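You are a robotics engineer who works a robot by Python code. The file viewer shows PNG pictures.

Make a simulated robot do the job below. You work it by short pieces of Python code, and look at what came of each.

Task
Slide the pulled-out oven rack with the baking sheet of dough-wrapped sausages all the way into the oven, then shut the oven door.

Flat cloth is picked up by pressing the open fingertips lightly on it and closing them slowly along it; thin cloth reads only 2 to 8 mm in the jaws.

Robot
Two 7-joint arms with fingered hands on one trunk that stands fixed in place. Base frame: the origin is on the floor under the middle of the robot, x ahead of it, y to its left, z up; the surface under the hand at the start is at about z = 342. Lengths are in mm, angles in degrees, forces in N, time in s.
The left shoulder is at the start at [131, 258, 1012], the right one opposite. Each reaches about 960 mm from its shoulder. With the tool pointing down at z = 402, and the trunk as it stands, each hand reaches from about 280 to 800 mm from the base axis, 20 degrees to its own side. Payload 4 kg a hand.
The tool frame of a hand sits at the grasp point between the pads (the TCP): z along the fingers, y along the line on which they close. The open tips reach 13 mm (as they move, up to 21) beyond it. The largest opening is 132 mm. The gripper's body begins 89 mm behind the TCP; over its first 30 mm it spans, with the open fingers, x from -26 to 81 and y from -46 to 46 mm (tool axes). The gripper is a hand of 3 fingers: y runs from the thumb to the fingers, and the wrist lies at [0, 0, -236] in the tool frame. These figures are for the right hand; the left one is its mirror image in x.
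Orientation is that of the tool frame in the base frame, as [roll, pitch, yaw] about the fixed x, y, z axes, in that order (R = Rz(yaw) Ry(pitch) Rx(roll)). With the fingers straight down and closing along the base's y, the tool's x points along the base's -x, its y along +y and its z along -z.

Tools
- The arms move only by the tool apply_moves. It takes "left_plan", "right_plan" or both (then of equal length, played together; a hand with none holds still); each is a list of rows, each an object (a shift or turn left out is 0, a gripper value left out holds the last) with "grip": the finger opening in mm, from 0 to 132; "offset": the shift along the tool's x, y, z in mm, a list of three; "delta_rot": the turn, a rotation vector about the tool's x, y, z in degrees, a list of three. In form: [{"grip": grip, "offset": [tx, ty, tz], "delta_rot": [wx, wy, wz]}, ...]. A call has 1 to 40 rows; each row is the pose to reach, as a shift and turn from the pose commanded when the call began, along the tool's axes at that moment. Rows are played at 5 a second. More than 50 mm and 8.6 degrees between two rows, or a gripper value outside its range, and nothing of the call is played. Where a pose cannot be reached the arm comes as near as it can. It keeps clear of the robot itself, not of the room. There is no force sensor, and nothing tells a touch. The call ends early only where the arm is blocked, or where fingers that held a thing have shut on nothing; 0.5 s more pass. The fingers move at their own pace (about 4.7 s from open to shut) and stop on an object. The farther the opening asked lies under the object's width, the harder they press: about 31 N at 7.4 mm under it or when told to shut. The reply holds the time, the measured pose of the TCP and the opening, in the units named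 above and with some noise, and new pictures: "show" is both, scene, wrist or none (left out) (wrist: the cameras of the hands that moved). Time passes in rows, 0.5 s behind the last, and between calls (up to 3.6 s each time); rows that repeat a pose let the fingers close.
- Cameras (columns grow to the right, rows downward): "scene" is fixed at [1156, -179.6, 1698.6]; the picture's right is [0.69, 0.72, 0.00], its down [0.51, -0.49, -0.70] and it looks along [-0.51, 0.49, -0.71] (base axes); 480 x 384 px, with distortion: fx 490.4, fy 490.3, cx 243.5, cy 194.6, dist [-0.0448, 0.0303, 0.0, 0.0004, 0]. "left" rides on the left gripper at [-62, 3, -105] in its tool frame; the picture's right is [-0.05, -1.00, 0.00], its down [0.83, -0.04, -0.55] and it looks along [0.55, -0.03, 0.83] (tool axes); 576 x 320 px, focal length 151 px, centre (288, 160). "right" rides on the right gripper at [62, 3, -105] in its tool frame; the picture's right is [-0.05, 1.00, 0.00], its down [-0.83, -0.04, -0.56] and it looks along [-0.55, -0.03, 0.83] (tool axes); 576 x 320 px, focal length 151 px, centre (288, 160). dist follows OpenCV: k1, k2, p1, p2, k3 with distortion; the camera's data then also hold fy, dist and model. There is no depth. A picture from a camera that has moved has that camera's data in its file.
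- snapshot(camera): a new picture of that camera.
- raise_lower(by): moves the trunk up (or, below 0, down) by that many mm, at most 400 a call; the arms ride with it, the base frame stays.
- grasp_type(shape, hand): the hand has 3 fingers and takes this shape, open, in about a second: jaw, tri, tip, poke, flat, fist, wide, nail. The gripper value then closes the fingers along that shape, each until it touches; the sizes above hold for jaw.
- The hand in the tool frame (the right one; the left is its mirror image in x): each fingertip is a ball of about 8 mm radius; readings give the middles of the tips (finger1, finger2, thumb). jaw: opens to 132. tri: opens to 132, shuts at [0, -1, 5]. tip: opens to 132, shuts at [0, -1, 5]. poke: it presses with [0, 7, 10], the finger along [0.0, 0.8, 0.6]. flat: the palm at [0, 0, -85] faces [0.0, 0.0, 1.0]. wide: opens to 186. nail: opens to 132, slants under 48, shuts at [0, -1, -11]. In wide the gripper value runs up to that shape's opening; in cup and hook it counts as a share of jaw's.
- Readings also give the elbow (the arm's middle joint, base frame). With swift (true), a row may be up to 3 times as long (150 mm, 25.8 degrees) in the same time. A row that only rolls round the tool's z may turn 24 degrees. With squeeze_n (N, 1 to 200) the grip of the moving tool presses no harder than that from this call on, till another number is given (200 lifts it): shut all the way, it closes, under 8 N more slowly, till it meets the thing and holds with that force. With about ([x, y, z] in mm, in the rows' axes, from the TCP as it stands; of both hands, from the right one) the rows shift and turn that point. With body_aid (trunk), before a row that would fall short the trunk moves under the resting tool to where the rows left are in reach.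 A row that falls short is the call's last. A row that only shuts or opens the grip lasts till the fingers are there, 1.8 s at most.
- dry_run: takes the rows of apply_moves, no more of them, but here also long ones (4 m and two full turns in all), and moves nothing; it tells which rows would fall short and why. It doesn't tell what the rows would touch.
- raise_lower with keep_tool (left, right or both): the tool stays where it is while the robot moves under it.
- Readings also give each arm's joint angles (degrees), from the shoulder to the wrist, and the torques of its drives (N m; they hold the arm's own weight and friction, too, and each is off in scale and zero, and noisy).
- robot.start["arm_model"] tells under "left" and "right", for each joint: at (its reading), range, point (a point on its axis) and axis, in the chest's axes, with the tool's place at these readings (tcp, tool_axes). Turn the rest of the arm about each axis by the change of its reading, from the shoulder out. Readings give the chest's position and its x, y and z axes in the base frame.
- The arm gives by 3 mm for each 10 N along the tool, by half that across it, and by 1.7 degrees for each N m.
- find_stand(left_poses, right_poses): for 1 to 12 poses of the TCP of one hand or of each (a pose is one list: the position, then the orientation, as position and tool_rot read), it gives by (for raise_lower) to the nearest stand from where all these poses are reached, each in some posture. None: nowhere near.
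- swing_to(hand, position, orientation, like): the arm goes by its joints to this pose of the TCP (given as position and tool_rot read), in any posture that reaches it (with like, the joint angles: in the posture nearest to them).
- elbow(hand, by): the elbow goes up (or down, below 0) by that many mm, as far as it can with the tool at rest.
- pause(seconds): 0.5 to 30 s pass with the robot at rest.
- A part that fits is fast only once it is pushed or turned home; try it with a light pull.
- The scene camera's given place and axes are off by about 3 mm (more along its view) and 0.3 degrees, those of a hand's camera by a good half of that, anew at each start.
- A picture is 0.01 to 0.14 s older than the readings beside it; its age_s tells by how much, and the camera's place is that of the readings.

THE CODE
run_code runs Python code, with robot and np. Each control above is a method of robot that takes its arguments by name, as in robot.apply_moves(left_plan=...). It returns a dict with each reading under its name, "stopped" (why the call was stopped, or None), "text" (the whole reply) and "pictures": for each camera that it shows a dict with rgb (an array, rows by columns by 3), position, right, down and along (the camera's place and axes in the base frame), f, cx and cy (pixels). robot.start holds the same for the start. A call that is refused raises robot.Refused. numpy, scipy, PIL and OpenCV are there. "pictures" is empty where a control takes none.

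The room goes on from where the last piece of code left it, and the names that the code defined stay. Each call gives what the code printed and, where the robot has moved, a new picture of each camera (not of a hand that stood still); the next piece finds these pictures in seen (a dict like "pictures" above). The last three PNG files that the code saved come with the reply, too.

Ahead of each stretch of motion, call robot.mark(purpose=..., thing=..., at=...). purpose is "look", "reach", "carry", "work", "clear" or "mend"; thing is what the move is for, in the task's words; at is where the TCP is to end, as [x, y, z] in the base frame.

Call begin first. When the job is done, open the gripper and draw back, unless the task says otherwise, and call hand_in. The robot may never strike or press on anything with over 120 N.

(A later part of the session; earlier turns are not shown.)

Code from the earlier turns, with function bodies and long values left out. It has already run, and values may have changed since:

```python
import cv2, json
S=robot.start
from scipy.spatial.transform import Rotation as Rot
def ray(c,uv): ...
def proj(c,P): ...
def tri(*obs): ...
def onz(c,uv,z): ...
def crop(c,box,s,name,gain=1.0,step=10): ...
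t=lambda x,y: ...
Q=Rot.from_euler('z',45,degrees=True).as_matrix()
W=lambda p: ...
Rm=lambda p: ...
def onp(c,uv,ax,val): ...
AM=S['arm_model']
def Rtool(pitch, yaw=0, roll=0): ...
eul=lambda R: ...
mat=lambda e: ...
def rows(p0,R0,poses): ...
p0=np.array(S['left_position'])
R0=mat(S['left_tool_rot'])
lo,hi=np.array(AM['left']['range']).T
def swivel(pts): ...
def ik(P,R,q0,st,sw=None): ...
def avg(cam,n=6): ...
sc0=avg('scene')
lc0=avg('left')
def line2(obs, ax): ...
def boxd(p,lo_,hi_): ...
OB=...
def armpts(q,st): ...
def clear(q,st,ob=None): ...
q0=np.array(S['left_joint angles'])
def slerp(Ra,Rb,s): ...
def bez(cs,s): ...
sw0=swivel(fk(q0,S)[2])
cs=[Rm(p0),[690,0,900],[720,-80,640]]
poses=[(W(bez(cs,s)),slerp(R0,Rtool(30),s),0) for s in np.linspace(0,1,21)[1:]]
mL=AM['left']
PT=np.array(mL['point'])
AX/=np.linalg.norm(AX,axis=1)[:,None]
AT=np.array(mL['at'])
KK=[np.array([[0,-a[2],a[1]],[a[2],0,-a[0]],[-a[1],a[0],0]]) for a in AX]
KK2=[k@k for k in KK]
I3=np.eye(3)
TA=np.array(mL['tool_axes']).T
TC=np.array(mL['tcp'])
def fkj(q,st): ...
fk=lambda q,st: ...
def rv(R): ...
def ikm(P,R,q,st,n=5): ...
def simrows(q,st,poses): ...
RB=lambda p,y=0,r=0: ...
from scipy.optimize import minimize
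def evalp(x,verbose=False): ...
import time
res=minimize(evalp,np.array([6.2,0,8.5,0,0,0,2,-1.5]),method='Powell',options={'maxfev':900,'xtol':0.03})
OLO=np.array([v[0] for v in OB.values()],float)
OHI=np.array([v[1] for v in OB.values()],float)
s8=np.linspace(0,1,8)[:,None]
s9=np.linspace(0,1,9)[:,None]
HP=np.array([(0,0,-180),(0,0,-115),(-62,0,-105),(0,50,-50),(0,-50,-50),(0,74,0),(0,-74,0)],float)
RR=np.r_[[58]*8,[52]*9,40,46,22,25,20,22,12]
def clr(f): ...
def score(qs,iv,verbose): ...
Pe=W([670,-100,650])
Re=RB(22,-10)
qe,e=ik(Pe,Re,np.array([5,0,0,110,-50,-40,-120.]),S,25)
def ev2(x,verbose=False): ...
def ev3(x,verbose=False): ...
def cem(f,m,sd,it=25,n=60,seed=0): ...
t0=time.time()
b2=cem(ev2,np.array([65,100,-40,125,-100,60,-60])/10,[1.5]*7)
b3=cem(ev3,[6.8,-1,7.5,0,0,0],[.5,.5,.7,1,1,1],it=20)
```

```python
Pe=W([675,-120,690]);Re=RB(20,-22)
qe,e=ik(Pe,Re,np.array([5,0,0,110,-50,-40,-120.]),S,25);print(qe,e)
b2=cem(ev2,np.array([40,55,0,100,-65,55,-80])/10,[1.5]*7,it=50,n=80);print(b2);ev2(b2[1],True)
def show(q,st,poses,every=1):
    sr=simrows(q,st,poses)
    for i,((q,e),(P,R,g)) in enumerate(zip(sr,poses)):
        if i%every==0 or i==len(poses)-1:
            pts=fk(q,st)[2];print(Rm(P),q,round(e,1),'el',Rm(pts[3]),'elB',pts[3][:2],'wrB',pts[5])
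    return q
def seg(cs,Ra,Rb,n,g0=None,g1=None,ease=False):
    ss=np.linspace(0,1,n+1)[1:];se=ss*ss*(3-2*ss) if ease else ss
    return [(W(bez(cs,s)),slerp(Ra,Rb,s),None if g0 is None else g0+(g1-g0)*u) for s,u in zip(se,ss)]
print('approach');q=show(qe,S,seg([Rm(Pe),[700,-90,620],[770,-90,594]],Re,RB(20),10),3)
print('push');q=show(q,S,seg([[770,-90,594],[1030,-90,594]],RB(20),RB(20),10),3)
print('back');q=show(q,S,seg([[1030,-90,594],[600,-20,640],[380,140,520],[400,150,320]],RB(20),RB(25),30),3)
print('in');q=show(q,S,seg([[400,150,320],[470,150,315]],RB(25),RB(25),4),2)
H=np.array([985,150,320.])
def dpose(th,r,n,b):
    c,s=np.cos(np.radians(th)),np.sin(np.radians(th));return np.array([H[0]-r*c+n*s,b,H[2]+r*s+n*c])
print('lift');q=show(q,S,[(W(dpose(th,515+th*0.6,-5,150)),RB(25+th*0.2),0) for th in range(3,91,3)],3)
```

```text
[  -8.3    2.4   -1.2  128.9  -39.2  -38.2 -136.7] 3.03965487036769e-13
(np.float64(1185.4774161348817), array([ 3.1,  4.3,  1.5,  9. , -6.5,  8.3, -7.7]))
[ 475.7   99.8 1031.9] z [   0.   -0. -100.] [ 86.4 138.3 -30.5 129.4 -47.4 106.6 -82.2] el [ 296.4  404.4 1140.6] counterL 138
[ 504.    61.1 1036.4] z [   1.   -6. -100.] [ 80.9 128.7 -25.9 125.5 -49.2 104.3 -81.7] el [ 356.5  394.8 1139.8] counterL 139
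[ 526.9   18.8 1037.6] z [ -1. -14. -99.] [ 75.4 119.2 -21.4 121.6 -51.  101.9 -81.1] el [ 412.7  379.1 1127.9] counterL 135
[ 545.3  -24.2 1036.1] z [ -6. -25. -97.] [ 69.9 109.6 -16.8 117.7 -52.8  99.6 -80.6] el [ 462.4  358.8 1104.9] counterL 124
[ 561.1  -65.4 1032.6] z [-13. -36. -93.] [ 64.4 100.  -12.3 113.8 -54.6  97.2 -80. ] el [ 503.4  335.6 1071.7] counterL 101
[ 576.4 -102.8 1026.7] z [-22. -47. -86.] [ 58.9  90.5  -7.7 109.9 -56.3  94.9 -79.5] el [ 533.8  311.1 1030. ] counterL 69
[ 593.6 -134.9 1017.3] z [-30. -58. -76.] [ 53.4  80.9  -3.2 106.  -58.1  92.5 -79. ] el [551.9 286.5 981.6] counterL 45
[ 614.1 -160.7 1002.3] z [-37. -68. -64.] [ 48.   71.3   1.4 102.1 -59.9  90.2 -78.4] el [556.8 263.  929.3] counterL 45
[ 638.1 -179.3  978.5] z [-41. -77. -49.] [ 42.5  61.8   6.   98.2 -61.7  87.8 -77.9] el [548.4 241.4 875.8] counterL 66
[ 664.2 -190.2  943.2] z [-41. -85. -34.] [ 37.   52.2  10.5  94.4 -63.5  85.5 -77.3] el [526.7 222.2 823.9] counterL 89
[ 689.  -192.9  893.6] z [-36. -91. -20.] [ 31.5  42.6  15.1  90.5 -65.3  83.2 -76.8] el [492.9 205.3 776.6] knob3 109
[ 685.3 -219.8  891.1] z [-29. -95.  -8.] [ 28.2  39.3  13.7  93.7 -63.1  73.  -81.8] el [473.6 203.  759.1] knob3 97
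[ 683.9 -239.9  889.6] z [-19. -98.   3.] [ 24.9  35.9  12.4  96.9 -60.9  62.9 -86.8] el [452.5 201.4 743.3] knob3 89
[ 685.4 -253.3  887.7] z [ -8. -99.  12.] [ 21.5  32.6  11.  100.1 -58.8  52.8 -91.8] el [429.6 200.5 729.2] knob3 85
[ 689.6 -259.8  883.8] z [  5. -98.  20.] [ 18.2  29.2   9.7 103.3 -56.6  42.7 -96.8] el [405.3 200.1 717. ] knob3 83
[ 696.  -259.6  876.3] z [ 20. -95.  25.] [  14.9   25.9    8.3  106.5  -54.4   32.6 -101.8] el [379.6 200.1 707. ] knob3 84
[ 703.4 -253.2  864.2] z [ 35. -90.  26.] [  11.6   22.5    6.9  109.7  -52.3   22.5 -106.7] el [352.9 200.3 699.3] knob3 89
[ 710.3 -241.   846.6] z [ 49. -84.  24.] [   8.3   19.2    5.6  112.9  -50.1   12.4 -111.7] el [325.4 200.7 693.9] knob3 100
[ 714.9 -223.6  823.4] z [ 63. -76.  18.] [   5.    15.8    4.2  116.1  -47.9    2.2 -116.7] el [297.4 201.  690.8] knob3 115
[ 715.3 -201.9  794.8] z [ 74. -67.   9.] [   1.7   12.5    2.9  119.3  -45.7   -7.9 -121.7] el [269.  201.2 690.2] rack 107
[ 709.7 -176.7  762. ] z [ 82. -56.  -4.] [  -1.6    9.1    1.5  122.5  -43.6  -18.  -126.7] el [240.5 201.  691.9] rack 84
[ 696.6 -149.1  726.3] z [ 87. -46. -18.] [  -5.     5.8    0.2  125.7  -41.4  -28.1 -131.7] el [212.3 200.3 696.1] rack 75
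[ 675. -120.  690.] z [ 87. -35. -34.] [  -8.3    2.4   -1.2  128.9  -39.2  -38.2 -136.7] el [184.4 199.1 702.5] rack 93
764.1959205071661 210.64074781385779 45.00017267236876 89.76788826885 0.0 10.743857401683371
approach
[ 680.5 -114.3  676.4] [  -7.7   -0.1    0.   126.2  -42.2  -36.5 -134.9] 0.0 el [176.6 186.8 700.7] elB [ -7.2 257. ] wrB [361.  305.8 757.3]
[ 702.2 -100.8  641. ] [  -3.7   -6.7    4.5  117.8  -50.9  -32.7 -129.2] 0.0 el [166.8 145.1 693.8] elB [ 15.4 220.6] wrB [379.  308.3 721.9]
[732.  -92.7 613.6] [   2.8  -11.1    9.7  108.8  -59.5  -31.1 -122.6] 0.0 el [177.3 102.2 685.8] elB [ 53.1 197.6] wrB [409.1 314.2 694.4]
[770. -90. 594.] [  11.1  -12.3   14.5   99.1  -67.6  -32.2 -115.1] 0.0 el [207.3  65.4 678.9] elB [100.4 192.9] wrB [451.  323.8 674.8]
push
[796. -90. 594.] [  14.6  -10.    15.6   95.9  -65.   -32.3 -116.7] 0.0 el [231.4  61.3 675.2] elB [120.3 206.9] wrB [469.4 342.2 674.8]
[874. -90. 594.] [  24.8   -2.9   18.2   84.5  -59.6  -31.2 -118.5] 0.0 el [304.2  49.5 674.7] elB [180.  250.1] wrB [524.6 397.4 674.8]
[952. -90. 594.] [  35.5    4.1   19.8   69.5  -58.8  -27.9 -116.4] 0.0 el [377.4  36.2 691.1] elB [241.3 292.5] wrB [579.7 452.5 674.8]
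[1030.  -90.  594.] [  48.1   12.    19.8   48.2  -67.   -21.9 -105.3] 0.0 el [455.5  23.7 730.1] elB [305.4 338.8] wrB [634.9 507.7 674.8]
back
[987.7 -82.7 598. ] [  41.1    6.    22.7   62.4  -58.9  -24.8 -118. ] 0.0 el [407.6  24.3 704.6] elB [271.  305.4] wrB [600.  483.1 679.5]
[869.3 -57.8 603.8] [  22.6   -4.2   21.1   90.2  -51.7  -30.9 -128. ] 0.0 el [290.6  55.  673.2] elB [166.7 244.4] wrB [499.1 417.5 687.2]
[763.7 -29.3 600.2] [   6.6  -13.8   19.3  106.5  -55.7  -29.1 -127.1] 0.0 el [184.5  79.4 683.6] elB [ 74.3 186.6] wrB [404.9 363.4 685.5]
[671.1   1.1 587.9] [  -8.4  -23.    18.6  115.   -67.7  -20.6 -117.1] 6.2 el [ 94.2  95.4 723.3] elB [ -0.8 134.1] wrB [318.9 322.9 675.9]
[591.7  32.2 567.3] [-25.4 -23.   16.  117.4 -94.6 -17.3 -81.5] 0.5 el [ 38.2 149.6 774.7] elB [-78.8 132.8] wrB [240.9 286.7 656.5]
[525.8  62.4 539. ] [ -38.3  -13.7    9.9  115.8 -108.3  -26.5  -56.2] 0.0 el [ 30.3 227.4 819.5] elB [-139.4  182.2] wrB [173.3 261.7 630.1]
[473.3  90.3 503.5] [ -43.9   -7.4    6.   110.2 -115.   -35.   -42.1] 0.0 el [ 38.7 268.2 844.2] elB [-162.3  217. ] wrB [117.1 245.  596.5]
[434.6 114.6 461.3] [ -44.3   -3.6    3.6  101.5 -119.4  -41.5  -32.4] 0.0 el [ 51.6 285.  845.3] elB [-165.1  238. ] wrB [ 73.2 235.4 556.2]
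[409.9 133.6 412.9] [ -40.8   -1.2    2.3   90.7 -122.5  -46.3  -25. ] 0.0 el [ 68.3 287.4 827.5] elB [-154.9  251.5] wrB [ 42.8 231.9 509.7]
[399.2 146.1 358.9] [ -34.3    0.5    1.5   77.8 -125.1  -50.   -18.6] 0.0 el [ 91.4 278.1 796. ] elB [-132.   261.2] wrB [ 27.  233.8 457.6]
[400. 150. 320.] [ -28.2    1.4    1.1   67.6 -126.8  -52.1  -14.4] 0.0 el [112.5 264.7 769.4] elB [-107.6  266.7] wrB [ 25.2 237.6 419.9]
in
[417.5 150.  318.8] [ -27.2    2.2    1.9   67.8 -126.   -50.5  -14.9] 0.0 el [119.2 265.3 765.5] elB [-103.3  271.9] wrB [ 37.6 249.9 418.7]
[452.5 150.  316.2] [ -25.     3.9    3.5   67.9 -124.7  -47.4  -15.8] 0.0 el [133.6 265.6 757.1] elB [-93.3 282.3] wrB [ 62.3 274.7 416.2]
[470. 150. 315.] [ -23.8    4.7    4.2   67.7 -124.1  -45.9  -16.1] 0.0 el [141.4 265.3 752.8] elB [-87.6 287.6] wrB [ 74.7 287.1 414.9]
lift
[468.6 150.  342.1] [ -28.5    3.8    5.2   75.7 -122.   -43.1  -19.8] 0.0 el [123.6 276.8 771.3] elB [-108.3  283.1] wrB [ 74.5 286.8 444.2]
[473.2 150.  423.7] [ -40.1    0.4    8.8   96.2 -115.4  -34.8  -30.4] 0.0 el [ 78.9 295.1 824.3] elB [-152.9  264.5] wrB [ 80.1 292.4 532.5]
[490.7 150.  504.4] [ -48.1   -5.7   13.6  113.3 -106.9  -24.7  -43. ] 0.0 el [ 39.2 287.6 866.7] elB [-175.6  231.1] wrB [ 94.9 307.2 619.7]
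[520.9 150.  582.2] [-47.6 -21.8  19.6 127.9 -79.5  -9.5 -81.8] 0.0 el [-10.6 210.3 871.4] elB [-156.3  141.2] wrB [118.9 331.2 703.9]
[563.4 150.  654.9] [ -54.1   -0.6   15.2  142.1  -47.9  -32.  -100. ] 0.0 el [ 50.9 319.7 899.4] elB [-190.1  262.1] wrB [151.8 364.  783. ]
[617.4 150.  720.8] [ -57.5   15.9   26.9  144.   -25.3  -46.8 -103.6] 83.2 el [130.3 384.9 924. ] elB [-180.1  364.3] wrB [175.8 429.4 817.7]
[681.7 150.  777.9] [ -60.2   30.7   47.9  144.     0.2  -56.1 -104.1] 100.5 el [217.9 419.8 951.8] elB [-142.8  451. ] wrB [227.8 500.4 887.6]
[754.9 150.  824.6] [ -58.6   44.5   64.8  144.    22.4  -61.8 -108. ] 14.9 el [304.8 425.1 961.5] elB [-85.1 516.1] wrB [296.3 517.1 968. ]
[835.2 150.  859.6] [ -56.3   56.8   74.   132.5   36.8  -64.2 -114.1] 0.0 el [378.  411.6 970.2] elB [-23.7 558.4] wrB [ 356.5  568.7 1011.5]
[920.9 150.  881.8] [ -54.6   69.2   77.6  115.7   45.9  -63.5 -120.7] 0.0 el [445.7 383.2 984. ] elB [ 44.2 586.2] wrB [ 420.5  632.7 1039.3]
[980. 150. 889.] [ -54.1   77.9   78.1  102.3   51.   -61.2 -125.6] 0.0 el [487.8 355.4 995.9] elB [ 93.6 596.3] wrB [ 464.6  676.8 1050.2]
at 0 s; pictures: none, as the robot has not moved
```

```python
def ony(c,uv,y):
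    o,d=ray(c,uv);return o+d*(y-o[1])/d[1]
for y in (120,150): print('trunk sil',[ony(sc0,uv,y) for uv in [(108,298),(95,243),(79,195),(58,168)]],[ony(lc0,uv,-y) for uv in [(378,93),(420,103),(472,116)]])
qa=simrows(qe,S,seg([Rm(Pe),[700,-90,620],[770,-90,594]],Re,RB(20),10)+seg([[770,-90,594],[1030,-90,594]],RB(20),RB(20),10))[-1][0];print(qa)
for b,yw in ((-120,0),(-200,-15)):
    print('== back',b,yw);q=show(qa,S,seg([[1030,-90,594],[600,b,640],[390,b,520],[410,b,320]],RB(20),RB(30,yw),30),3)
    print('in');q=show(q,S,seg([[410,b,320],[470,b,315]],RB(30,yw),RB(25,yw),4),2)
    print('lift');q=show(q,S,[(W(dpose(th,515+th*0.6,-5,b)),RB(25+th*0.2,yw),0) for th in range(3,91,3)],3)
for b in (0,-60,-120,-200):
  for pt in (15,25,35):
    try: r=robot.find_stand(left_poses=[[*W([410,b,320]),*eul(RB(pt))]])['text']
    except robot.Refused as ex: r=str(ex)
    print(b,pt,r)
```

```text
trunk sil [array([192.9, 120. , 293.3]), array([250.2, 120. , 635.8]), array([252.8, 120. , 828.3]), array([165.3, 120. , 862.5])] [array([ 190.9, -120. ,  181.8]), array([ 210.8, -120. ,  505.7]), array([ 221.4, -120. ,  703.4])]
trunk sil [array([ 96.4, 150. , 152.6]), array([159.5, 150. , 529.4]), array([162.4, 150. , 741.2]), array([ 66.1, 150. , 778.8])] [array([ 183.1, -150. ,  128.3]), array([ 204.1, -150. ,  470.4]), array([ 215.2, -150. ,  679.2])]
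[  48.1   12.    19.8   48.2  -67.   -21.9 -105.3]
== back -120 0
[987.7 -92.9 598. ] [  41.9    5.8   22.    61.4  -60.1  -25.4 -116.7] 0.0 el [409.8  20.  706.5] elB [275.6 304. ] wrB [607.4 476.1 680.2]
[ 869.8 -100.5  603.8] [  26.5   -6.1   19.3   86.5  -56.9  -32.7 -125.2] 0.0 el [298.4  29.8 677.1] elB [189.9 232.1] wrB [530.3 388.3 689.7]
[ 765.1 -106.5  600.2] [  13.5  -16.5   15.   100.4  -64.5  -33.8 -123. ] 0.0 el [200.9  37.8 683.4] elB [115.4 168.8] wrB [461.6 311.1 690. ]
[ 673.7 -111.1  587.9] [   0.4  -23.     8.6  107.2  -77.2  -32.9 -112.6] 1.9 el [124.5  58.2 707.9] elB [ 46.9 129.2] wrB [401.4 245.4 681.4]
[ 595.7 -114.5  567.3] [-11.4 -23.    0.4 109.1 -89.2 -35.8 -97.5] 0.3 el [ 79.7  97.1 732.9] elB [-12.3 125. ] wrB [349.9 188.2 664.6]
[ 531.3 -117.   539. ] [-18.9 -21.5  -5.4 107.  -98.8 -39.7 -84.2] 0.0 el [ 57.3 126.8 752.7] elB [-49.2 130.2] wrB [307.2 142.  640.1]
[ 480.3 -118.5  503.5] [ -22.1  -19.3   -9.3  101.8 -104.8  -44.2  -73.8] 0.0 el [ 52.4 146.3 760.6] elB [-66.4 140.5] wrB [273.6 106.1 608.3]
[ 442.9 -119.4  461.3] [ -21.8  -17.5  -11.    94.1 -108.5  -48.1  -65.4] 0.0 el [ 58.2 153.4 757.2] elB [-67.3 149.6] wrB [249.1  80.3 569.8]
[ 419.1 -119.9  412.9] [ -18.6  -16.1  -11.1   84.3 -110.7  -51.   -57.8] 0.0 el [ 72.9 150.1 744.6] elB [-54.6 157.6] wrB [233.9  64.6 525.1]
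[ 409.1 -120.   358.9] [ -12.9  -14.6  -10.3   72.2 -112.1  -53.   -50.3] 0.0 el [ 97.8 137.7 725.1] elB [-28.2 166.5] wrB [228.3  58.8 474.7]
[ 410. -120.  320.] [  -7.5  -13.5   -9.4   62.4 -112.9  -54.1  -44.9] 0.0 el [121.6 123.8 709.8] elB [ -1.5 173.5] wrB [229.9  60.4 438.2]
in
[ 425.  -120.   318.8] [  -5.9  -12.6   -8.9   61.1 -113.2  -54.3  -44.1] 0.0 el [131.1 121.8 704.9] elB [  6.6 178.8] wrB [238.8  69.2 432.4]
[ 455.  -120.   316.2] [  -2.5  -10.8   -7.9   58.2 -113.8  -54.9  -42.3] 0.0 el [151.2 117.  695.8] elB [ 24.2 189.7] wrB [256.6  87.1 420.8]
[ 470. -120.  315.] [  -0.7   -9.9   -7.5   56.5 -114.2  -55.2  -41.3] 0.0 el [161.9 114.2 691.6] elB [ 33.7 195.2] wrB [265.6  96.1 414.9]
lift
[ 468.6 -120.   342.1] [  -5.1  -11.    -7.4   65.3 -112.5  -52.9  -46.8] 0.0 el [140.5 126.8 701.2] elB [  9.7 189. ] wrB [265.4  95.9 444.2]
[ 473.2 -120.   423.7] [ -15.2  -15.5   -7.3   86.6 -107.3  -46.8  -62.6] 0.0 el [ 87.7 143.  732.6] elB [-39.1 163.2] wrB [271.  101.4 532.4]
[ 490.7 -120.   504.4] [ -21.5  -22.1   -7.6  103.5 -100.6  -41.   -80.2] 0.0 el [ 46.8 131.2 762.6] elB [-59.7 125.9] wrB [285.8 116.3 619.7]
[ 520.9 -120.   582.2] [ -21.7  -23.   -12.   117.1  -85.5  -44.  -102.6] 2.1 el [ 42.5 125.5 765.7] elB [-58.7 118.8] wrB [309.3 140.9 703.3]
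[ 563.4 -120.   654.9] [ -14.3  -23.   -13.9  127.3  -70.7  -53.3 -124.6] 0.7 el [ 65.4 101.3 743.7] elB [-25.4 117.9] wrB [342.6 173.2 782.8]
[ 617.4 -120.   720.8] [   1.   -23.   -10.   132.4  -59.   -65.9 -143.3] 0.3 el [120.8  48.6 710.9] elB [ 51.1 119.8] wrB [383.8 214.2 855. ]
[ 681.7 -120.   777.9] [  21.   -21.8   -0.6  130.8  -50.4  -77.7 -157.5] 0.0 el [205.6 -20.1 696.7] elB [159.5 131.2] wrB [432.4 262.7 918.1]
[ 754.9 -120.   824.6] [  39.6  -16.4    9.   122.9  -43.4  -86.1 -165.2] 0.0 el [303.3 -67.7 710.6] elB [262.3 166.6] wrB [487.3 317.6 970.8]
[ 835.2 -120.   859.6] [  54.3   -8.9   15.9  110.2  -37.5  -89.2 -168.2] 0.0 el [390.8 -88.6 744.9] elB [339.  213.7] wrB [ 547.4  377.7 1011.6]
[ 920.9 -120.   881.8] [  66.3   -0.8   19.9   93.2  -32.6  -87.2 -168.1] 0.0 el [463.2 -90.5 791.2] elB [391.5 263.6] wrB [ 611.5  441.8 1039.3]
[ 980. -120.  889.] [  73.8    4.8   20.9   79.2  -29.9  -83.4 -166.8] 0.0 el [504.8 -84.1 828.5] elB [416.4 297.5] wrB [ 655.6  485.9 1050.2]
== back -200 -15
[ 987.7 -100.6  598. ] [  42.3    5.8   21.4   60.8  -60.5  -25.3 -116.3] 0.0 el [411.1  17.9 707.5] elB [278.1 303.3] wrB [611.5 471.9 680.2]
[ 869.8 -128.4  603.8] [  28.1   -6.4   17.7   84.6  -57.9  -32.5 -125. ] 0.0 el [303.2  21.4 679.1] elB [199.3 229.5] wrB [544.9 373.9 689.7]
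[ 765.1 -150.4  600.2] [  15.9  -16.3   12.3   97.3  -65.5  -33.8 -123.3] 0.0 el [210.7  27.5 683.1] elB [129.6 168.4] wrB [483.8 289.5 690. ]
[ 673.7 -167.4  587.9] [   4.   -23.     5.6  103.3  -77.6  -32.7 -114.8] 0.5 el [137.4  43.2 703.7] elB [ 66.6 127.7] wrB [428.8 218.5 681.4]
[ 595.7 -180.   567.3] [  -6.4  -23.    -2.6  104.7  -88.9  -34.9 -101.8] 0.1 el [ 96.2  78.5 722.2] elB [ 12.6 123.5] wrB [380.3 159.6 664.6]
[ 531.3 -188.8  539. ] [-13.1 -21.1  -8.7 102.4 -97.8 -37.9 -90. ] 0.0 el [ 76.8 108.3 735.6] elB [-22.3 130.8] wrB [338.9 113.2 640.1]
[ 480.3 -194.6  503.5] [ -15.9  -18.3  -12.7   97.4 -103.7  -41.4  -80.1] 0.0 el [ 74.4 129.6 739.7] elB [-39.1 144.3] wrB [305.   78.6 608.3]
[ 442.9 -197.9  461.3] [ -15.5  -15.7  -15.    90.1 -107.5  -44.3  -71.7] 0.0 el [ 82.9 140.1 735.3] elB [-40.4 157.7] wrB [279.3  55.5 569.8]
[ 419.1 -199.5  412.9] [ -12.6  -13.4  -15.9   80.8 -110.1  -46.3  -63.8] 0.0 el [100.5 140.6 724. ] elB [-28.4 170.4] wrB [262.1  43.3 525.1]
[ 409.1 -200.   358.9] [  -7.3  -11.2  -16.2   69.2 -112.2  -47.6  -55.5] 0.0 el [127.8 131.3 707.7] elB [ -2.5 183.2] wrB [254.1  41.7 474.7]
[ 410. -200.  320.] [  -2.3   -9.7  -16.4   59.6 -113.7  -48.4  -49.3] 0.0 el [152.6 118.5 695.4] elB [ 24.1 191.7] wrB [254.   46.3 438.2]
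in
[ 425.  -200.   318.8] [  -0.7   -8.7  -16.1   58.3 -114.1  -48.5  -48. ] 0.0 el [162.7 116.8 691.5] elB [ 32.4 197.6] wrB [262.4  55.6 432.4]
[ 455.  -200.   316.2] [   2.6   -6.8  -15.6   55.4 -115.   -49.   -45.1] 0.0 el [183.6 112.3 684.6] elB [ 50.5 209.2] wrB [279.5  74.4 420.8]
[ 470. -200.  315.] [   4.3   -5.8  -15.5   53.6 -115.6  -49.4  -43.6] 0.0 el [194.5 109.4 681.5] elB [ 60.2 214.9] wrB [288.2  83.9 414.9]
lift
[ 468.6 -200.   342.1] [  -0.2   -6.5  -14.7   62.6 -113.3  -46.8  -49.8] 0.0 el [174.  124.7 688.5] elB [ 34.9 211.2] wrB [288.2  83.5 444.2]
[ 473.2 -200.   423.7] [ -10.3  -11.   -12.4   84.  -106.5  -39.8  -68. ] 0.0 el [118.9 144.2 714.2] elB [-17.9 186. ] wrB [294.2  88.3 532.4]
[ 490.7 -200.   504.4] [-16.6 -19.4 -10.6 100.7 -97.6 -33.1 -89.3] 0.0 el [ 69.2 127.7 743.3] elB [-41.4 139.2] wrB [309.6 102.4 619.7]
[ 520.9 -200.   582.2] [ -16.8  -23.   -14.2  114.1  -78.8  -36.2 -116.6] 2.1 el [ 57.  109.5 751. ] elB [-37.1 117.7] wrB [333.7 126.4 703.2]
[ 563.4 -200.   654.9] [  -9.2  -23.   -16.4  124.2  -61.9  -48.5 -138.9] 0.4 el [ 81.7  83.2 731.5] elB [ -1.  116.7] wrB [367.7 157.8 782.8]
[ 617.4 -200.   720.8] [   5.4  -23.   -12.6  129.   -50.2  -63.  -155.1] 0.2 el [136.4  31.3 706.1] elB [ 74.4 118.6] wrB [409.5 197.9 855. ]
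[ 681.7 -200.   777.9] [  24.   -21.8   -3.6  127.3  -41.7  -75.9 -166.4] 0.0 el [216.1 -33.  699.3] elB [176.2 129.5] wrB [458.7 245.5 918.1]
[ 754.9 -200.   824.6] [  41.6  -16.5    5.7  119.7  -34.4  -84.7 -172. ] 0.7 el [308.9 -76.8 716.1] elB [272.7 164.1] wrB [514.3 299.5 970.8]
[ 835.2 -200.   859.6] [  55.    -6.7   10.6  107.5  -26.1  -88.9 -172. ] 1.6 el [400.9 -84.6 746.8] elB [343.3 223.6] wrB [ 575.2  358.7 1011.6]
[ 920.9 -200.   881.8] [  66.6    1.8   13.4   90.7  -19.8  -86.8 -172. ] 0.6 el [472.9 -83.2 793.9] elB [393.2 275.6] wrB [ 640.   421.7 1039.3]
[ 980. -200.  889.] [  74.6    7.    14.    76.3  -16.6  -82.4 -171.9] 0.0 el [512.7 -79.2 834.1] elB [418.5 306.5] wrB [ 684.7  465.1 1050.2]
0 15 by: None
0 25 by: None
0 35 by: None
-60 15 by: None
-60 25 by: None
-60 35 by: None
-120 15 by: None
-120 25 by: None
-120 35 by: 0.0
-200 15 by: None
-200 25 by: 0.0
-200 35 by: 0.0
at 0 s; pictures: scene
```

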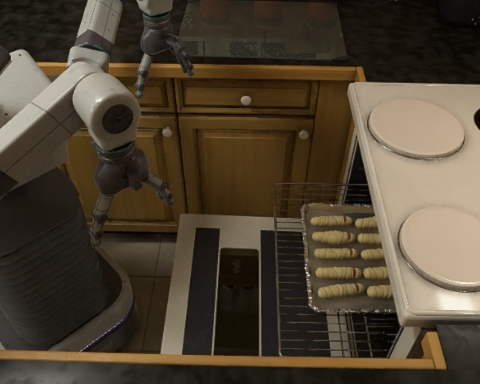

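```python
def rep(r):
    global st
    st=r
    R=mat(r['left_tool_rot']);z=Rm(R[:,2])
    print('t',r.get('clock'),'stop',r['stopped'],'| tcp',Rm(r['left_position']),'pitch %.1f yaw %.1f'%(np.degrees(-np.arcsin(z[2])),np.degrees(np.arctan2(z[1],z[0]))),'grip',r['left_gripper_width'])
    print('   q',np.array(r['left_joint angles']),'tau',np.round(r['left_joint torques'],2).tolist(),'el',Rm(r['left_elbow']),'chest',r['chest position'])
    print('   tips',r['left_fingertips'])
qv=b2[1]*10;pv,Rv,_=fk(qv,S)
robot.mark(purpose='reach',thing='oven rack',at=[float(x) for x in W([770,-80,594])])
r=robot.swing_to(hand='left',position=pv.tolist(),orientation=eul(Rv).tolist(),like=qv.tolist());rep(r);print(r['text'])
if r['stopped'] is None and np.abs(np.array(r['left_joint angles'])-qv).max()<8:
    r=robot.swing_to(hand='left',position=Pe.tolist(),orientation=eul(Re).tolist(),like=qe.tolist());rep(r)
```

```text
t 3.2 stop stopped (left hand): the arm was blocked; the commanded pose is now the measured one | tcp [ 675.  -197.7  910.5] pitch 13.7 yaw -115.2 grip 132.1
   q [  16.9   83.1   -4.6   98.6  -19.4   60.  -102.6] tau [10.5, 14.73, 11.51, 1.19, 0.83, -0.05, 0.02] el [532.7 309.6 965.6] chest [100.0, 1.8, 1024.9]
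   tips [[-12.5, 73.3, 5.9], [11.9, 74.4, 5.8], [-0.2, -74.1, 4.6]]
clock: 3.2
left_position: [617.1, 337.5, 910.5]
left_tool_rot: [-103.9, 10.3, -162.7]
left_gripper_width: 132.1
left_shape: jaw
left_fingertips: [[-12.5, 73.3, 5.9], [11.9, 74.4, 5.8], [-0.2, -74.1, 4.6]]
left_joint angles: [16.9, 83.1, -4.6, 98.6, -19.4, 60.0, -102.6]
left_joint torques: [10.5, 14.73, 11.51, 1.19, 0.83, -0.05, 0.02]
left_elbow: [157.7, 595.6, 965.6]
right_position: [600.9, 86.8, 1044.3]
right_tool_rot: [-179.8, -0.1, -180.0]
right_gripper_width: 131.7
right_shape: jaw
right_fingertips: [[12.0, 73.6, 5.0], [-12.5, 73.9, 5.4], [-0.3, -74.7, 4.8]]
right_joint angles: [128.1, 0.7, -67.2, 77.0, 101.9, -115.4, -7.8]
right_joint torques: [24.68, 2.61, 8.0, -0.51, -0.98, -0.39, -0.14]
right_elbow: [452.6, -231.8, 1120.0]
trunk travel left (down, up): [-75.0, 386.0]
chest position: [100.0, 1.8, 1024.9]
chest axes: [[0.9269, -0.0005, -0.3753], [-0.0001, 1.0, -0.0015], [0.3753, 0.0014, 0.9269]]
stopped (left hand): the arm was blocked; the commanded pose is now the measured one
at 3 s; pictures: scene, left
```

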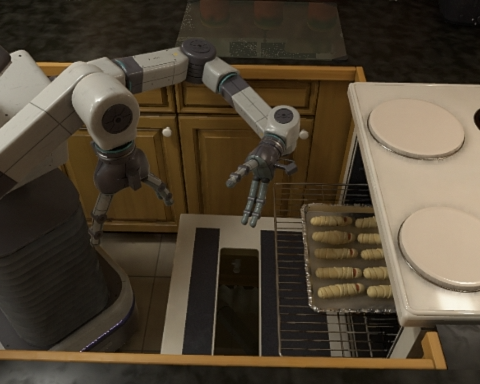

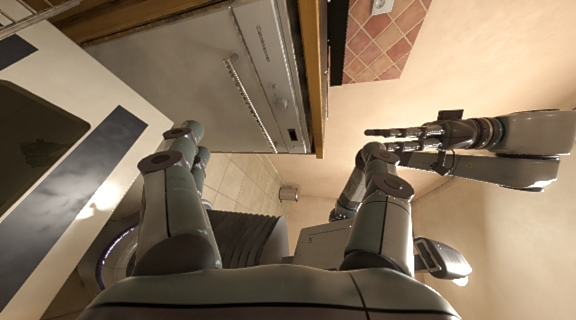

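```python
sc1=avg('scene')
crop(sc1,(140,0,360,130),6,'a.png',1.6);crop(sc0,(140,0,360,130),6,'b.png',1.6)
print(proj(sc1,st['left_elbow']),proj(sc1,W([533,365,910])))
q1=np.array(st['left_joint angles']);p,R,pts,ax=fkj(q1,st);print(Rm(pts[3]),Rm(pts[5]),Rm(ax[3])*100,swivel(pts))
```

```text
[196.2  62.6] [199.1  69.5]
[533.9 307.4 965.7] [769.6  12.5 970.6] [-20.1   3.2 -97.9] 88.85436615940053
at 3 s; pictures: a.png, b.png
```

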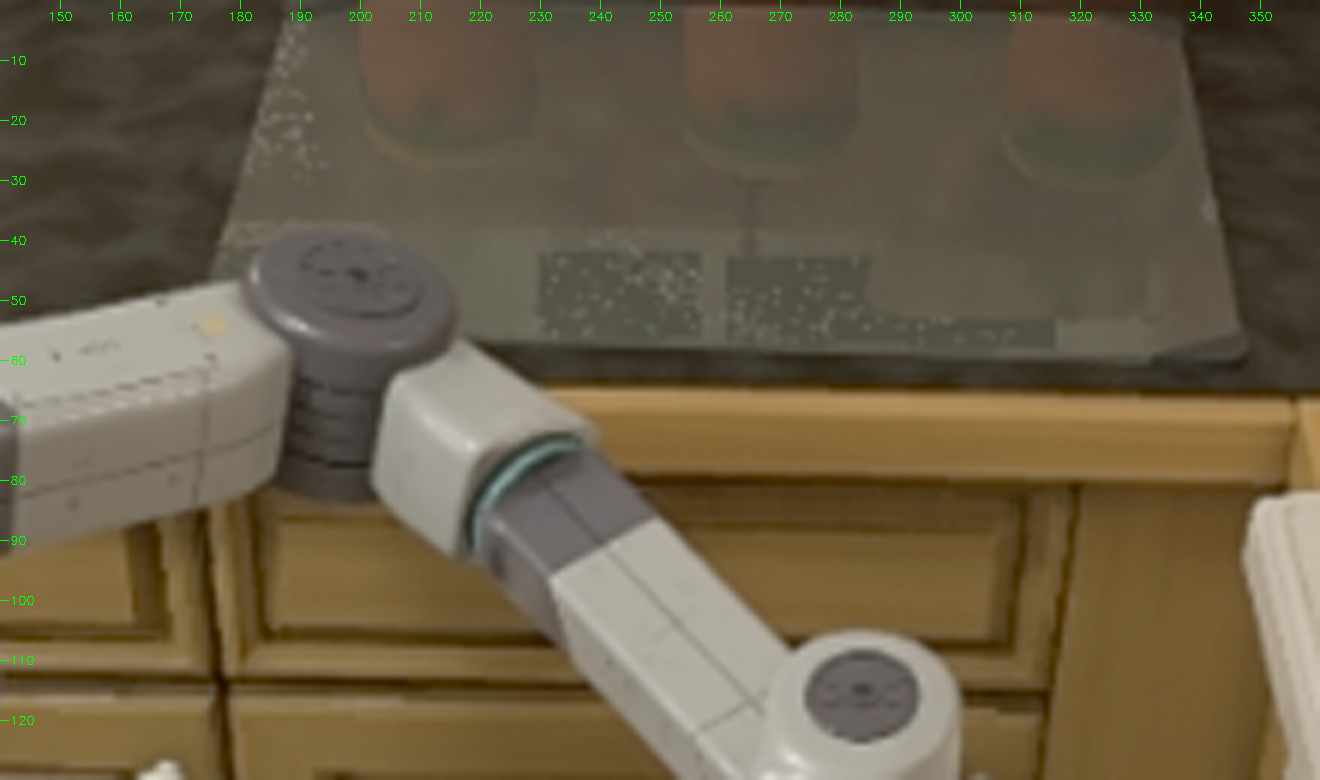

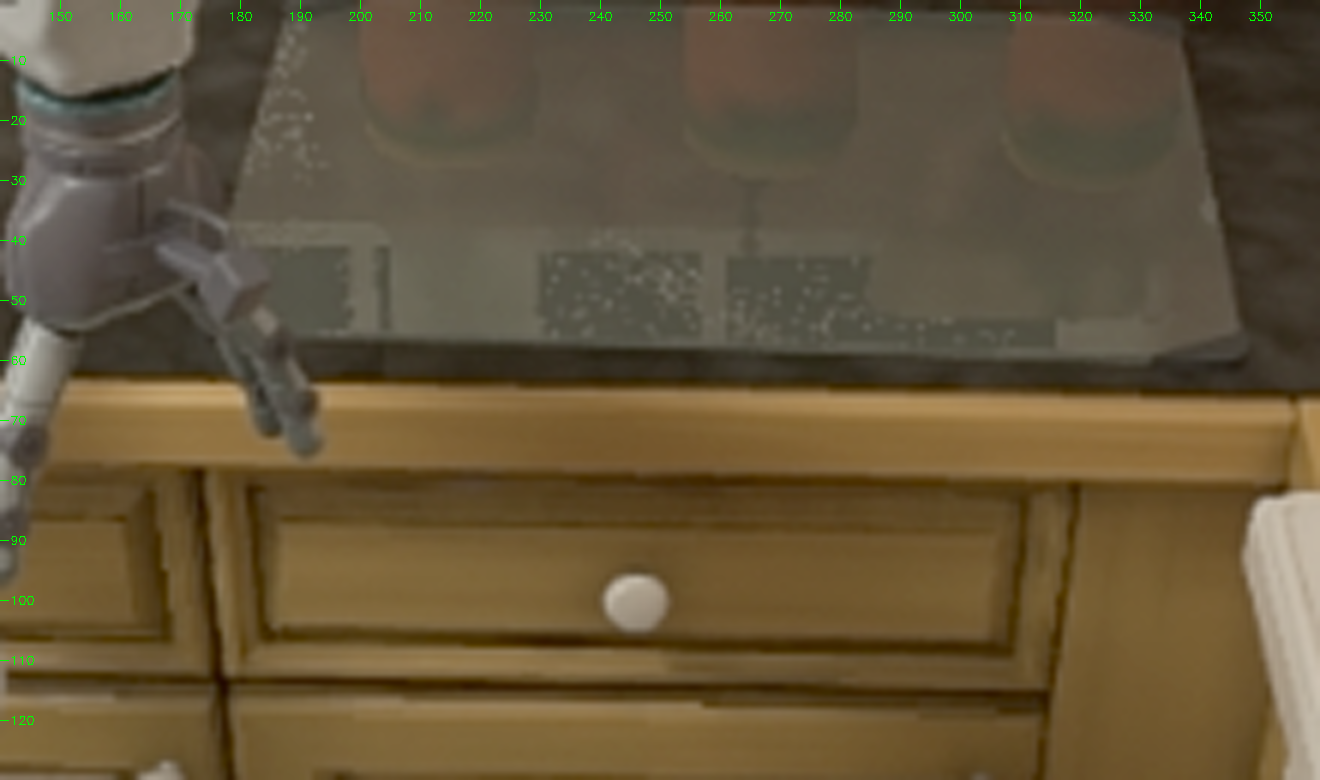

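```python
OB['counterL']=([-500,358,860],[1500,1000,915])
OLO=np.array([v[0] for v in OB.values()],float);OHI=np.array([v[1] for v in OB.values()],float)
ang=np.linspace(0,2*np.pi,12,endpoint=False)
def cyl(c,a,r,h):
    u=np.cross(a,[0.3,0.5,0.81]);u/=np.linalg.norm(u);v=np.cross(a,u)
    ring=c+r*(np.cos(ang)[:,None]*u+np.sin(ang)[:,None]*v)
    return np.vstack([ring-h*a,ring,ring+h*a])
RR=np.r_[[55]*7,[50]*8,40,46,22,25,20,22,12,[2]*72]
def body(q,st):
    p,R,pts,ax=fkj(q,st)
    return np.vstack([pts[1]+(pts[3]-pts[1])*s8[:-1],pts[3]+(pts[5]-pts[3])*s9[1:],p+HP@R.T,cyl(pts[3],ax[3],52,60),cyl(pts[5],ax[5],45,50)])
def clr2(q,st,skip=()):
    P=body(q,st)@Q
    d=(np.linalg.norm(np.maximum(np.maximum(OLO[:,None]-P,P-OHI[:,None]),0),axis=-1)-RR).min(1)
    for k in skip:d[list(OB).index(k)]=999
    return d.min(),list(OB)[d.argmin()]
def pyr(R):
    M=Q.T@R@np.array([[0,0,1],[0,1,0],[-1,0,0]],float).T
    y,p,r=Rot.from_matrix(M).as_euler('ZYX',degrees=True);return np.array([p,y,r+90])
p1=np.array(st['left_position']);R1=mat(st['left_tool_rot']);print(pyr(R1),np.abs(RB(*pyr(R1))-R1).max())
def path(cs,os,n,gs=None):
    ss=np.linspace(0,1,n+1)[1:]
    return [(W(bez(cs,s)),RB(*bez(os,s)),None if gs is None else float(np.interp(s,np.linspace(0,1,len(gs)),gs))) for s in ss]
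def show(q,st,poses,every=1,skip=()):
    sr=simrows(q,st,poses)
    for i,((q,e),(P,R,g)) in enumerate(zip(sr,poses)):
        if i%every==0 or i==len(poses)-1:
            pts=fk(q,st)[2];c=clr2(q,st,skip);print(i+1,Rm(P).round(),pyr(R).round(),q.round(),round(e,1),'el',Rm(pts[3]).round(),'sw',round(swivel(pts)),'wr',Rm(pts[5]).round(),c[1],round(c[0]))
    return q
pm,Rm1,_=fk(q1,st);print(Rm(pm),pyr(Rm1))
for cs,os in [([Rm(pm),[780,-380,850],[790,-260,700],[700,-120,640]],[pyr(Rm1),[18,-75,10],[22,-30,5],[25,-10,0]]),
              ([Rm(pm),[720,-350,800],[720,-260,680],[700,-120,640]],[pyr(Rm1),[30,-85,10],[35,-35,5],[25,-5,0]])]:
    ps=path(cs,os,24);q=show(q1,st,ps,2)
    q=show(q,st,path([cs[-1],[730,-110,605],[770,-110,594]],[os[-1],[22,0,0]],4)+path([[770,-110,594],[1030,-110,594]],[[22,0,0]],8),3,('rack','tray'));print()
```

```text
[  13.7 -115.2   10.6] 6.106226635438361e-16
[ 671.8 -195.2  914.4] [  13.7 -115.2   10.8]
1 [ 685. -217.  906.] [  14. -110.   11.] [  28.   83.  -17.   99.  -19.   53. -102.] 0.0 el [539. 301. 965.] sw 90 wr [764.  -2. 964.] counterL 0
3 [ 708. -251.  887.] [  15. -100.   10.] [ 35.  79. -23. 100. -27.  41. -94.] 0.0 el [543. 290. 942.] sw 88 wr [747. -26. 949.] counterL 14
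5 [ 727. -274.  865.] [ 16. -90.  10.] [ 38.  77. -29. 102. -34.  28. -86.] 0.0 el [545. 283. 933.] sw 90 wr [726. -47. 931.] counterL 20
7 [ 741. -286.  841.] [ 17. -80.   9.] [ 44.  77. -37. 103. -42.  14. -75.] 0.0 el [549. 279. 935.] sw 94 wr [701. -64. 911.] counterL 22
9 [ 752. -290.  815.] [ 18. -70.   8.] [ 79.  81. -78. 104. -62.   1. -46.] 0.0 el [563. 269. 972.] sw 105 wr [674. -79. 890.] counterL 25
11 [ 759. -285.  789.] [ 19. -60.   7.] [ 132.   76. -142.  109.  -40.  -21.  -55.] 0.0 el [ 580.  243. 1023.] sw 119 wr [646. -92. 867.] counterL 84
13 [ 761. -272.  762.] [ 20. -50.   6.] [ 131.   72. -147.  113.  -29.  -35.  -60.] 0.0 el [ 588.  227. 1027.] sw 124 wr [ 620. -102.  844.] rack 72
15 [ 759. -254.  736.] [ 21. -41.   5.] [ 127.   69. -147.  115.  -23.  -48.  -59.] 0.3 el [ 594.  212. 1022.] sw 126 wr [ 594. -108.  822.] rack 49
17 [ 753. -230.  711.] [ 22. -33.   4.] [ 123.   67. -147.  117.  -18.  -59.  -57.] 0.0 el [ 599.  199. 1014.] sw 128 wr [ 570. -111.  800.] rack 31
19 [ 743. -202.  688.] [ 23. -25.   3.] [ 119.   66. -147.  119.  -15.  -69.  -53.] 0.0 el [ 602.  190. 1005.] sw 130 wr [ 547. -109.  780.] rack 28
21 [ 729. -171.  666.] [ 24. -19.   2.] [ 115.   65. -147.  121.  -13.  -78.  -48.] 0.0 el [603. 186. 994.] sw 131 wr [ 524. -102.  762.] rack 41
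23 [ 711. -137.  648.] [ 25. -13.   1.] [ 111.   65. -147.  123.  -11.  -85.  -43.] 0.0 el [602. 187. 983.] sw 131 wr [501. -90. 746.] rack 62
24 [ 700. -120.  640.] [ 25. -10.   0.] [ 109.   65. -147.  124.  -10.  -88.  -41.] 0.0 el [600. 189. 978.] sw 131 wr [489. -83. 740.] rack 75
1 [ 716. -116.  624.] [24. -7.  0.] [ 107.   63. -146.  120.   -9.  -88.  -38.] 0.0 el [603. 177. 972.] sw 133 wr [502. -87. 721.] counterL 113
4 [ 770. -110.  594.] [22. -0.  0.] [ 103.   57. -143.  108.   -1.  -87.  -33.] 0.0 el [608. 146. 957.] sw 136 wr [ 551. -110.  683.] counterL 140
7 [ 868. -110.  594.] [22. -0.  0.] [ 105.   57. -142.   94.    0.  -73.  -35.] 0.0 el [610. 142. 964.] sw 136 wr [ 648. -110.  683.] counterL 145
10 [ 965. -110.  594.] [22. -0.  0.] [ 104.   52. -142.   76.    4.  -57.  -35.] 0.0 el [612. 117. 956.] sw 138 wr [ 746. -110.  683.] stove 154
12 [1030. -110.  594.] [22. -0.  0.] [ 100.   47. -141.   59.    7.  -46.  -35.] 0.0 el [609.  87. 937.] sw 139 wr [ 811. -110.  683.] stove 151

1 [ 678. -213.  900.] [  16. -111.   11.] [  25.   84.  -14.  100.  -21.   54. -101.] 0.0 el [538. 303. 968.] sw 91 wr [760.  -1. 964.] counterL -2
3 [ 688. -242.  871.] [  19. -103.   10.] [ 32.  81. -22. 102. -29.  43. -93.] 0.0 el [541. 296. 954.] sw 91 wr [738. -25. 950.] counterL 6
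5 [ 696. -262.  843.] [ 22. -94.  10.] [ 37.  80. -28. 104. -39.  32. -82.] 0.0 el [543. 292. 950.] sw 93 wr [712. -44. 933.] counterL 9
7 [ 702. -273.  815.] [ 25. -85.   9.] [ 43.  81. -37. 106. -53.  21. -65.] 0.0 el [547. 288. 952.] sw 97 wr [683. -60. 915.] counterL 11
9 [ 707. -276.  788.] [ 27. -75.   8.] [ 56.  81. -50. 107. -83.  16. -29.] 0.0 el [553. 281. 961.] sw 102 wr [653. -73. 896.] counterL 16
11 [ 710. -273.  762.] [ 29. -65.   7.] [  60.   80.  -51.  112. -125.   23.   19.] 0.0 el [557. 275. 959.] sw 105 wr [623. -84. 875.] counterL 24
13 [ 712. -262.  737.] [ 30. -55.   6.] [  55.   78.  -46.  118. -148.   35.   45.] 0.0 el [557. 270. 944.] sw 105 wr [595. -94. 854.] counterL 31
15 [ 713. -246.  714.] [ 30. -45.   5.] [  51.   75.  -44.  121. -161.   46.   60.] 0.0 el [556. 264. 926.] sw 104 wr [ 568. -101.  833.] counterL 36
17 [ 712. -225.  693.] [ 30. -35.   4.] [  47.   72.  -44.  124. -164.   58.   71.] 37.7 el [553. 260. 908.] sw 103 wr [ 539. -107.  816.] counterL 42
19 [ 710. -199.  675.] [ 29. -26.   3.] [  47.   70.  -47.  126. -164.   69.   80.] 83.1 el [552. 254. 898.] sw 103 wr [ 510. -109.  803.] counterL 45
21 [ 707. -170.  659.] [ 28. -17.   2.] [  53.   70.  -57.  128. -164.   79.   91.] 114.4 el [557. 246. 900.] sw 106 wr [ 485. -108.  790.] counterL 48
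23 [ 702. -137.  645.] [26. -9.  1.] [  64.   70.  -73.  128. -164.   89.  102.] 128.7 el [568. 233. 911.] sw 111 wr [ 467. -103.  773.] counterL 56
24 [ 700. -120.  640.] [25. -5.  0.] [  72.   70.  -83.  128. -164.   93.  108.] 128.8 el [575. 224. 919.] sw 115 wr [ 461. -100.  764.] counterL 63
1 [ 716. -116.  624.] [24. -4.  0.] [  80.   68.  -93.  123. -164.   92.  113.] 124.9 el [584. 210. 927.] sw 119 wr [ 475. -102.  743.] counterL 75
4 [ 770. -110.  594.] [22. -0.  0.] [ 104.   57. -125.  108. -164.   87.  130.] 67.3 el [611. 135. 966.] sw 138 wr [ 538. -112.  690.] door 145
7 [ 868. -110.  594.] [22. -0.  0.] [ 115.   49. -140.   92. -164.   71.  135.] 14.6 el [ 617.   92. 1001.] sw 151 wr [ 646. -111.  683.] door 157
10 [ 965. -110.  594.] [22. -0.  0.] [ 112.   45. -140.   72. -163.   56.  132.] 0.0 el [616.  69. 989.] sw 155 wr [ 746. -110.  683.] stove 154
12 [1030. -110.  594.] [22. -0.  0.] [ 107.   41. -137.   53. -159.   43.  128.] 0.0 el [611.  43. 963.] sw 159 wr [ 811. -110.  683.] stove 148
at 3 s; pictures: none, as the robot has not moved
```

```python
def ikm(P,R,q,st,n=4,w=None,cen=0.0):
    q=np.array(q,float);w=np.ones(7) if w is None else w
    for i in range(n):
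        p,Rr,pts,ax=fkj(q,st);d=p-pts
        J=np.vstack([(ax[:,[1,2,0]]*d[:,[2,0,1]]-ax[:,[2,0,1]]*d[:,[1,2,0]]).T,300*ax.T]);e=np.r_[P-p,300*rv(R@Rr.T)]
        z=-cen*((q-(lo+hi)/2)/((hi-lo)/2))**3 if i==0 else np.zeros(7)
        q=np.clip(q+np.degrees(z+w*(J.T@np.linalg.solve((J*w)@J.T+25*np.eye(6),e-J@z))),lo,hi)
    p,Rr,pts,ax=fkj(q,st)
    return q,np.linalg.norm(np.r_[P-p,300*rv(R@Rr.T)])
def simrows(q,st,poses,**k):
    out=[]
    for P,R,g in poses:
        q,e=ikm(P,R,q,st,**k);out.append((q,e))
    return out
END=[705,-125,635];OE=[25,-10,0]
def mk(x,n=20,p=pm,R=Rm1,gs=None,dp=0):
    return path([Rm(p),x[0:3],x[3:6],END],[pyr(R),x[6:9]+[dp,0,0],x[9:12]+[dp,0,0],OE],n,gs)
VAR=[dict(dp=0,k={}),dict(dp=6,k={}),dict(dp=-6,k={}),dict(dp=0,k=dict(w=np.array([.4,.4,.4,.6,1,1,1]))),dict(dp=0,k=dict(cen=0.15))]
def cost(x):
    tot=[]
    for v in VAR:
        ps=mk(x,16,dp=v['dp']);sr=simrows(q1,st,ps,n=3,**v['k']);qs=np.array([q1]+[a for a,_ in sr])
        c=np.array([clr2(q,st)[0] for q in qs[1:]]);need=np.minimum(60,2+12*np.arange(len(c)))
        lim=np.minimum(qs-lo,hi-qs).min()
        tot.append(8*np.maximum(0,need-c).sum()+10*max(b for _,b in sr)+15*max(0,15-lim)+0.05*(np.diff(qs,axis=0)**2).sum()+3*max(0,110-clr2(qs[-1],st,('rack','tray'))[0]))
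    ps=[(pm,Rm1,0)]+mk(x,16)
    L=sum(np.linalg.norm(a[0]-b[0]) for a,b in zip(ps,ps[1:]));A=sum(np.degrees(np.linalg.norm(rv(a[1].T@b[1]))) for a,b in zip(ps,ps[1:]))
    return 0.5*max(tot)+0.5*np.mean(tot)+L+2*A
t0=time.time()
bx=cem(cost,[780,-380,850,760,-260,720,15,-85,10,20,-35,5],[50,50,50,50,50,50,8,15,15,8,15,15],it=22,n=45);print(bx,time.time()-t0)
q=show(q1,st,mk(bx[1],22),1)
for v in VAR: print(simrows(q1,st,mk(bx[1],22,dp=v['dp']),**v['k'])[-1][0])
print(robot.dry_run(left_plan=rows(p1,R1,mk(bx[1],22,p1,R1)))['text'])
```

```text
(np.float64(820.3691312077008), array([ 773. , -371.4,  783.9,  684.6, -356. ,  735.8,  -37.1,  -68.7,   -9.6,    8. ,  -67.3,  -30.8])) 59.174150705337524
1 [ 684. -218.  897.] [   7. -109.    8.] [  20.   78.  -10.   99.  -16.   52. -105.] 0.0 el [530. 302. 933.] sw 86 wr [761.   3. 928.] counterL 2
2 [ 695. -238.  881.] [   2. -104.    5.] [  21.   71.  -13.  100.  -15.   45. -106.] 0.0 el [523. 293. 894.] sw 82 wr [750.  -9. 890.] counterL 12
3 [ 703. -257.  865.] [ -2. -98.   3.] [  22.   65.  -14.  100.  -15.   40. -107.] 0.0 el [513. 281. 859.] sw 77 wr [738. -23. 857.] counterL 16
4 [ 710. -272.  851.] [ -5. -94.  -0.] [  23.   59.  -15.  100.  -14.   35. -109.] 0.0 el [501. 267. 828.] sw 73 wr [725. -37. 829.] counterL 28
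5 [ 715. -285.  837.] [ -8. -89.  -3.] [  23.   53.  -15.   99.  -14.   31. -111.] 0.0 el [488. 253. 801.] sw 69 wr [712. -51. 806.] counterL 42
6 [ 718. -296.  823.] [ -9. -85.  -5.] [  22.   48.  -15.   99.  -14.   27. -113.] 0.0 el [474. 240. 778.] sw 65 wr [699. -63. 786.] counterL 63
7 [ 720. -304.  811.] [-10. -81.  -7.] [  22.   44.  -14.   99.  -15.   23. -115.] 0.0 el [459. 229. 760.] sw 61 wr [685. -74. 771.] knob3 78
8 [ 721. -310.  798.] [-10. -77.  -9.] [  21.   40.  -14.  100.  -15.   19. -117.] 0.0 el [444. 219. 744.] sw 58 wr [671. -83. 759.] knob3 77
9 [ 721. -314.  786.] [ -9. -74. -11.] [  20.   36.  -13.  101.  -16.   16. -118.] 0.0 el [428. 211. 732.] sw 55 wr [656. -89. 749.] knob3 80
10 [ 720. -314.  775.] [ -8. -70. -13.] [  18.   33.  -12.  102.  -17.   11. -119.] 0.0 el [412. 205. 721.] sw 52 wr [641. -94. 743.] knob3 72
11 [ 719. -313.  764.] [ -6. -67. -14.] [  17.   30.  -12.  103.  -18.    7. -120.] 0.0 el [395. 201. 712.] sw 50 wr [626. -97. 739.] knob3 70
12 [ 717. -309.  752.] [ -4. -63. -15.] [  15.   27.  -11.  105.  -19.    2. -121.] 0.0 el [378. 198. 705.] sw 47 wr [609. -99. 736.] knob3 70
13 [ 714. -302.  741.] [ -1. -59. -15.] [  13.   24.  -10.  107.  -21.   -2. -122.] 0.0 el [361. 196. 699.] sw 45 wr [593. -99. 735.] knob3 71
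14 [ 712. -293.  731.] [  1. -55. -16.] [  11.   22.   -9.  109.  -23.   -8. -122.] 0.0 el [342. 194. 694.] sw 42 wr [577. -99. 736.] rack 70
15 [ 709. -281.  720.] [  4. -51. -15.] [   9.   19.   -9.  111.  -25.  -13. -123.] 0.0 el [323. 191. 690.] sw 40 wr [561. -98. 737.] rack 67
16 [ 707. -266.  708.] [  7. -46. -15.] [   7.   16.   -8.  113.  -28.  -18. -124.] 0.0 el [304. 188. 686.] sw 37 wr [545. -96. 739.] rack 65
17 [ 704. -249.  697.] [ 11. -42. -14.] [   6.   13.   -7.  115.  -31.  -23. -124.] 0.0 el [285. 184. 684.] sw 35 wr [531. -95. 740.] rack 64
18 [ 703. -230.  686.] [ 14. -36. -12.] [   4.   10.   -7.  116.  -35.  -28. -125.] 0.0 el [266. 179. 683.] sw 32 wr [518. -94. 741.] rack 64
19 [ 702. -208.  674.] [ 17. -31. -10.] [   3.    7.   -6.  117.  -38.  -33. -125.] 0.0 el [248. 174. 682.] sw 29 wr [507. -92. 742.] rack 66
20 [ 702. -183.  661.] [ 20. -24.  -7.] [   2.    5.   -5.  117.  -42.  -38. -125.] 0.0 el [233. 167. 682.] sw 26 wr [499. -91. 741.] rack 67
21 [ 703. -155.  648.] [ 23. -17.  -4.] [   1.    2.   -4.  117.  -46.  -42. -125.] 0.0 el [220. 160. 683.] sw 24 wr [495. -90. 739.] rack 69
22 [ 705. -125.  635.] [ 25. -10.   0.] [   1.    0.   -2.  116.  -49.  -47. -125.] 0.0 el [211. 153. 683.] sw 22 wr [494. -88. 735.] rack 71
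[   0.9    0.2   -2.3  116.3  -48.8  -47.2 -125. ]
[   0.5   11.7   -7.5  116.5  -47.1  -53.7 -115.3]
[   2.1   -9.8    2.4  116.2  -49.3  -41.5 -134.2]
[   1.4   -4.3   -0.2  116.2  -49.2  -44.6 -129. ]
[   1.    22.1  -12.6  116.8  -44.7  -59.5 -106.9]
every row is in reach
left fingertips at the last pose, as now bent (base frame): [[555.0, 407.0, 568.0], [569.0, 387.0, 568.0], [613.0, 432.0, 704.0]]
at 3 s; pictures: scene
```

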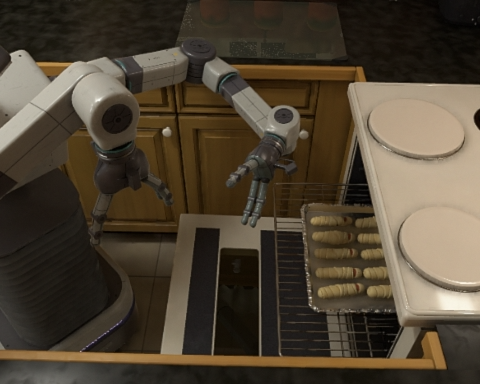

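```python
cmdP,cmdR=p1.copy(),R1.copy()
def go(poses,dry=True,**k):
    global cmdP,cmdR
    rw=rows(cmdP,cmdR,poses)
    if dry:
        t_=robot.dry_run(left_plan=rw)['text']
        if 'every row is in reach' not in t_:
            print('DRY:',t_);return None
    r=robot.apply_moves(left_plan=rw,**k);rep(r)
    extra=[l for l in r['text'].split('\n') if not l.startswith(('clock','left_','right_','trunk travel','chest'))]
    if extra:print('   ',extra)
    if r['stopped'] or 'short' in r['text']:
        cmdP,cmdR=np.array(r['left_position']),mat(r['left_tool_rot'])
    else:
        cmdP,cmdR=poses[-1][0].copy(),poses[-1][1].copy()
    print('   lag',Rm(np.array(r['left_position'])-poses[-1][0]),pyr(mat(r['left_tool_rot']))-pyr(poses[-1][1]))
    return r
def wpath(ws,os,n,gs=None):
    return [(P+236*R[:,2],R,g) for P,R,g in path(ws,os,n,gs)]
w1=Rm(p1-236*R1[:,2]);print(w1)
ps=wpath([w1,w1+[5,-70,0],[755,-90,915]],[pyr(R1),[10,-102,8],[3,-88,3]],6,[132,100])
show(q1,st,ps)
robot.mark(purpose='mend',thing='elbow off the counter edge, on to the oven rack',at=ps[-1][0].tolist())
r=go(ps)
```

```text
[772.5   9.8 966.3]
1 [ 692. -228.  914.] [  12. -111.   10.] [  45.   82.  -34.   97.  -17.   53. -102.] 0.0 el [547. 290. 964.] sw 91 wr [774. -12. 965.] counterL 11
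2 [ 708. -255.  916.] [  11. -106.    9.] [ 49.  77. -35.  95. -21.  48. -97.] 0.0 el [554. 274. 942.] sw 87 wr [773. -32. 961.] counterL 32
3 [ 723. -278.  916.] [   9. -102.    7.] [ 51.  74. -36.  94. -23.  43. -94.] 0.0 el [558. 260. 925.] sw 85 wr [771. -50. 954.] counterL 46
4 [ 737. -298.  914.] [  7. -97.   6.] [ 52.  71. -37.  94. -24.  37. -92.] 0.0 el [560. 249. 912.] sw 83 wr [767. -65. 944.] counterL 56
5 [ 751. -314.  909.] [  5. -93.   5.] [ 52.  68. -37.  93. -24.  31. -92.] 0.0 el [561. 239. 898.] sw 82 wr [762. -79. 931.] counterL 66
6 [ 763. -326.  903.] [  3. -88.   3.] [ 50.  65. -35.  94. -23.  25. -94.] 0.0 el [558. 230. 881.] sw 80 wr [755. -90. 915.] counterL 68
t 5.7 stop None | tcp [ 760.1 -319.6  906.8] pitch 3.1 yaw -88.3 grip 100.3
   q [ 44.8  62.4 -26.   94.1 -34.2  28.2 -84.6] tau [14.31, 11.87, 11.02, 3.84, 0.36, -0.2, 0.07] el [549.1 232.1 866.3] chest [99.9, 3.3, 1024.6]
   tips [[-13.0, 57.9, 6.0], [12.1, 57.6, 5.6], [0.1, -58.5, 3.3]]
    ["left joints allow a turn about the tool's z of: [100.0, -310.0]"]
   lag [-3.1  5.9  4.2] [ 0.1 -0.3 -0.1]
at 6 s; pictures: scene, left
```

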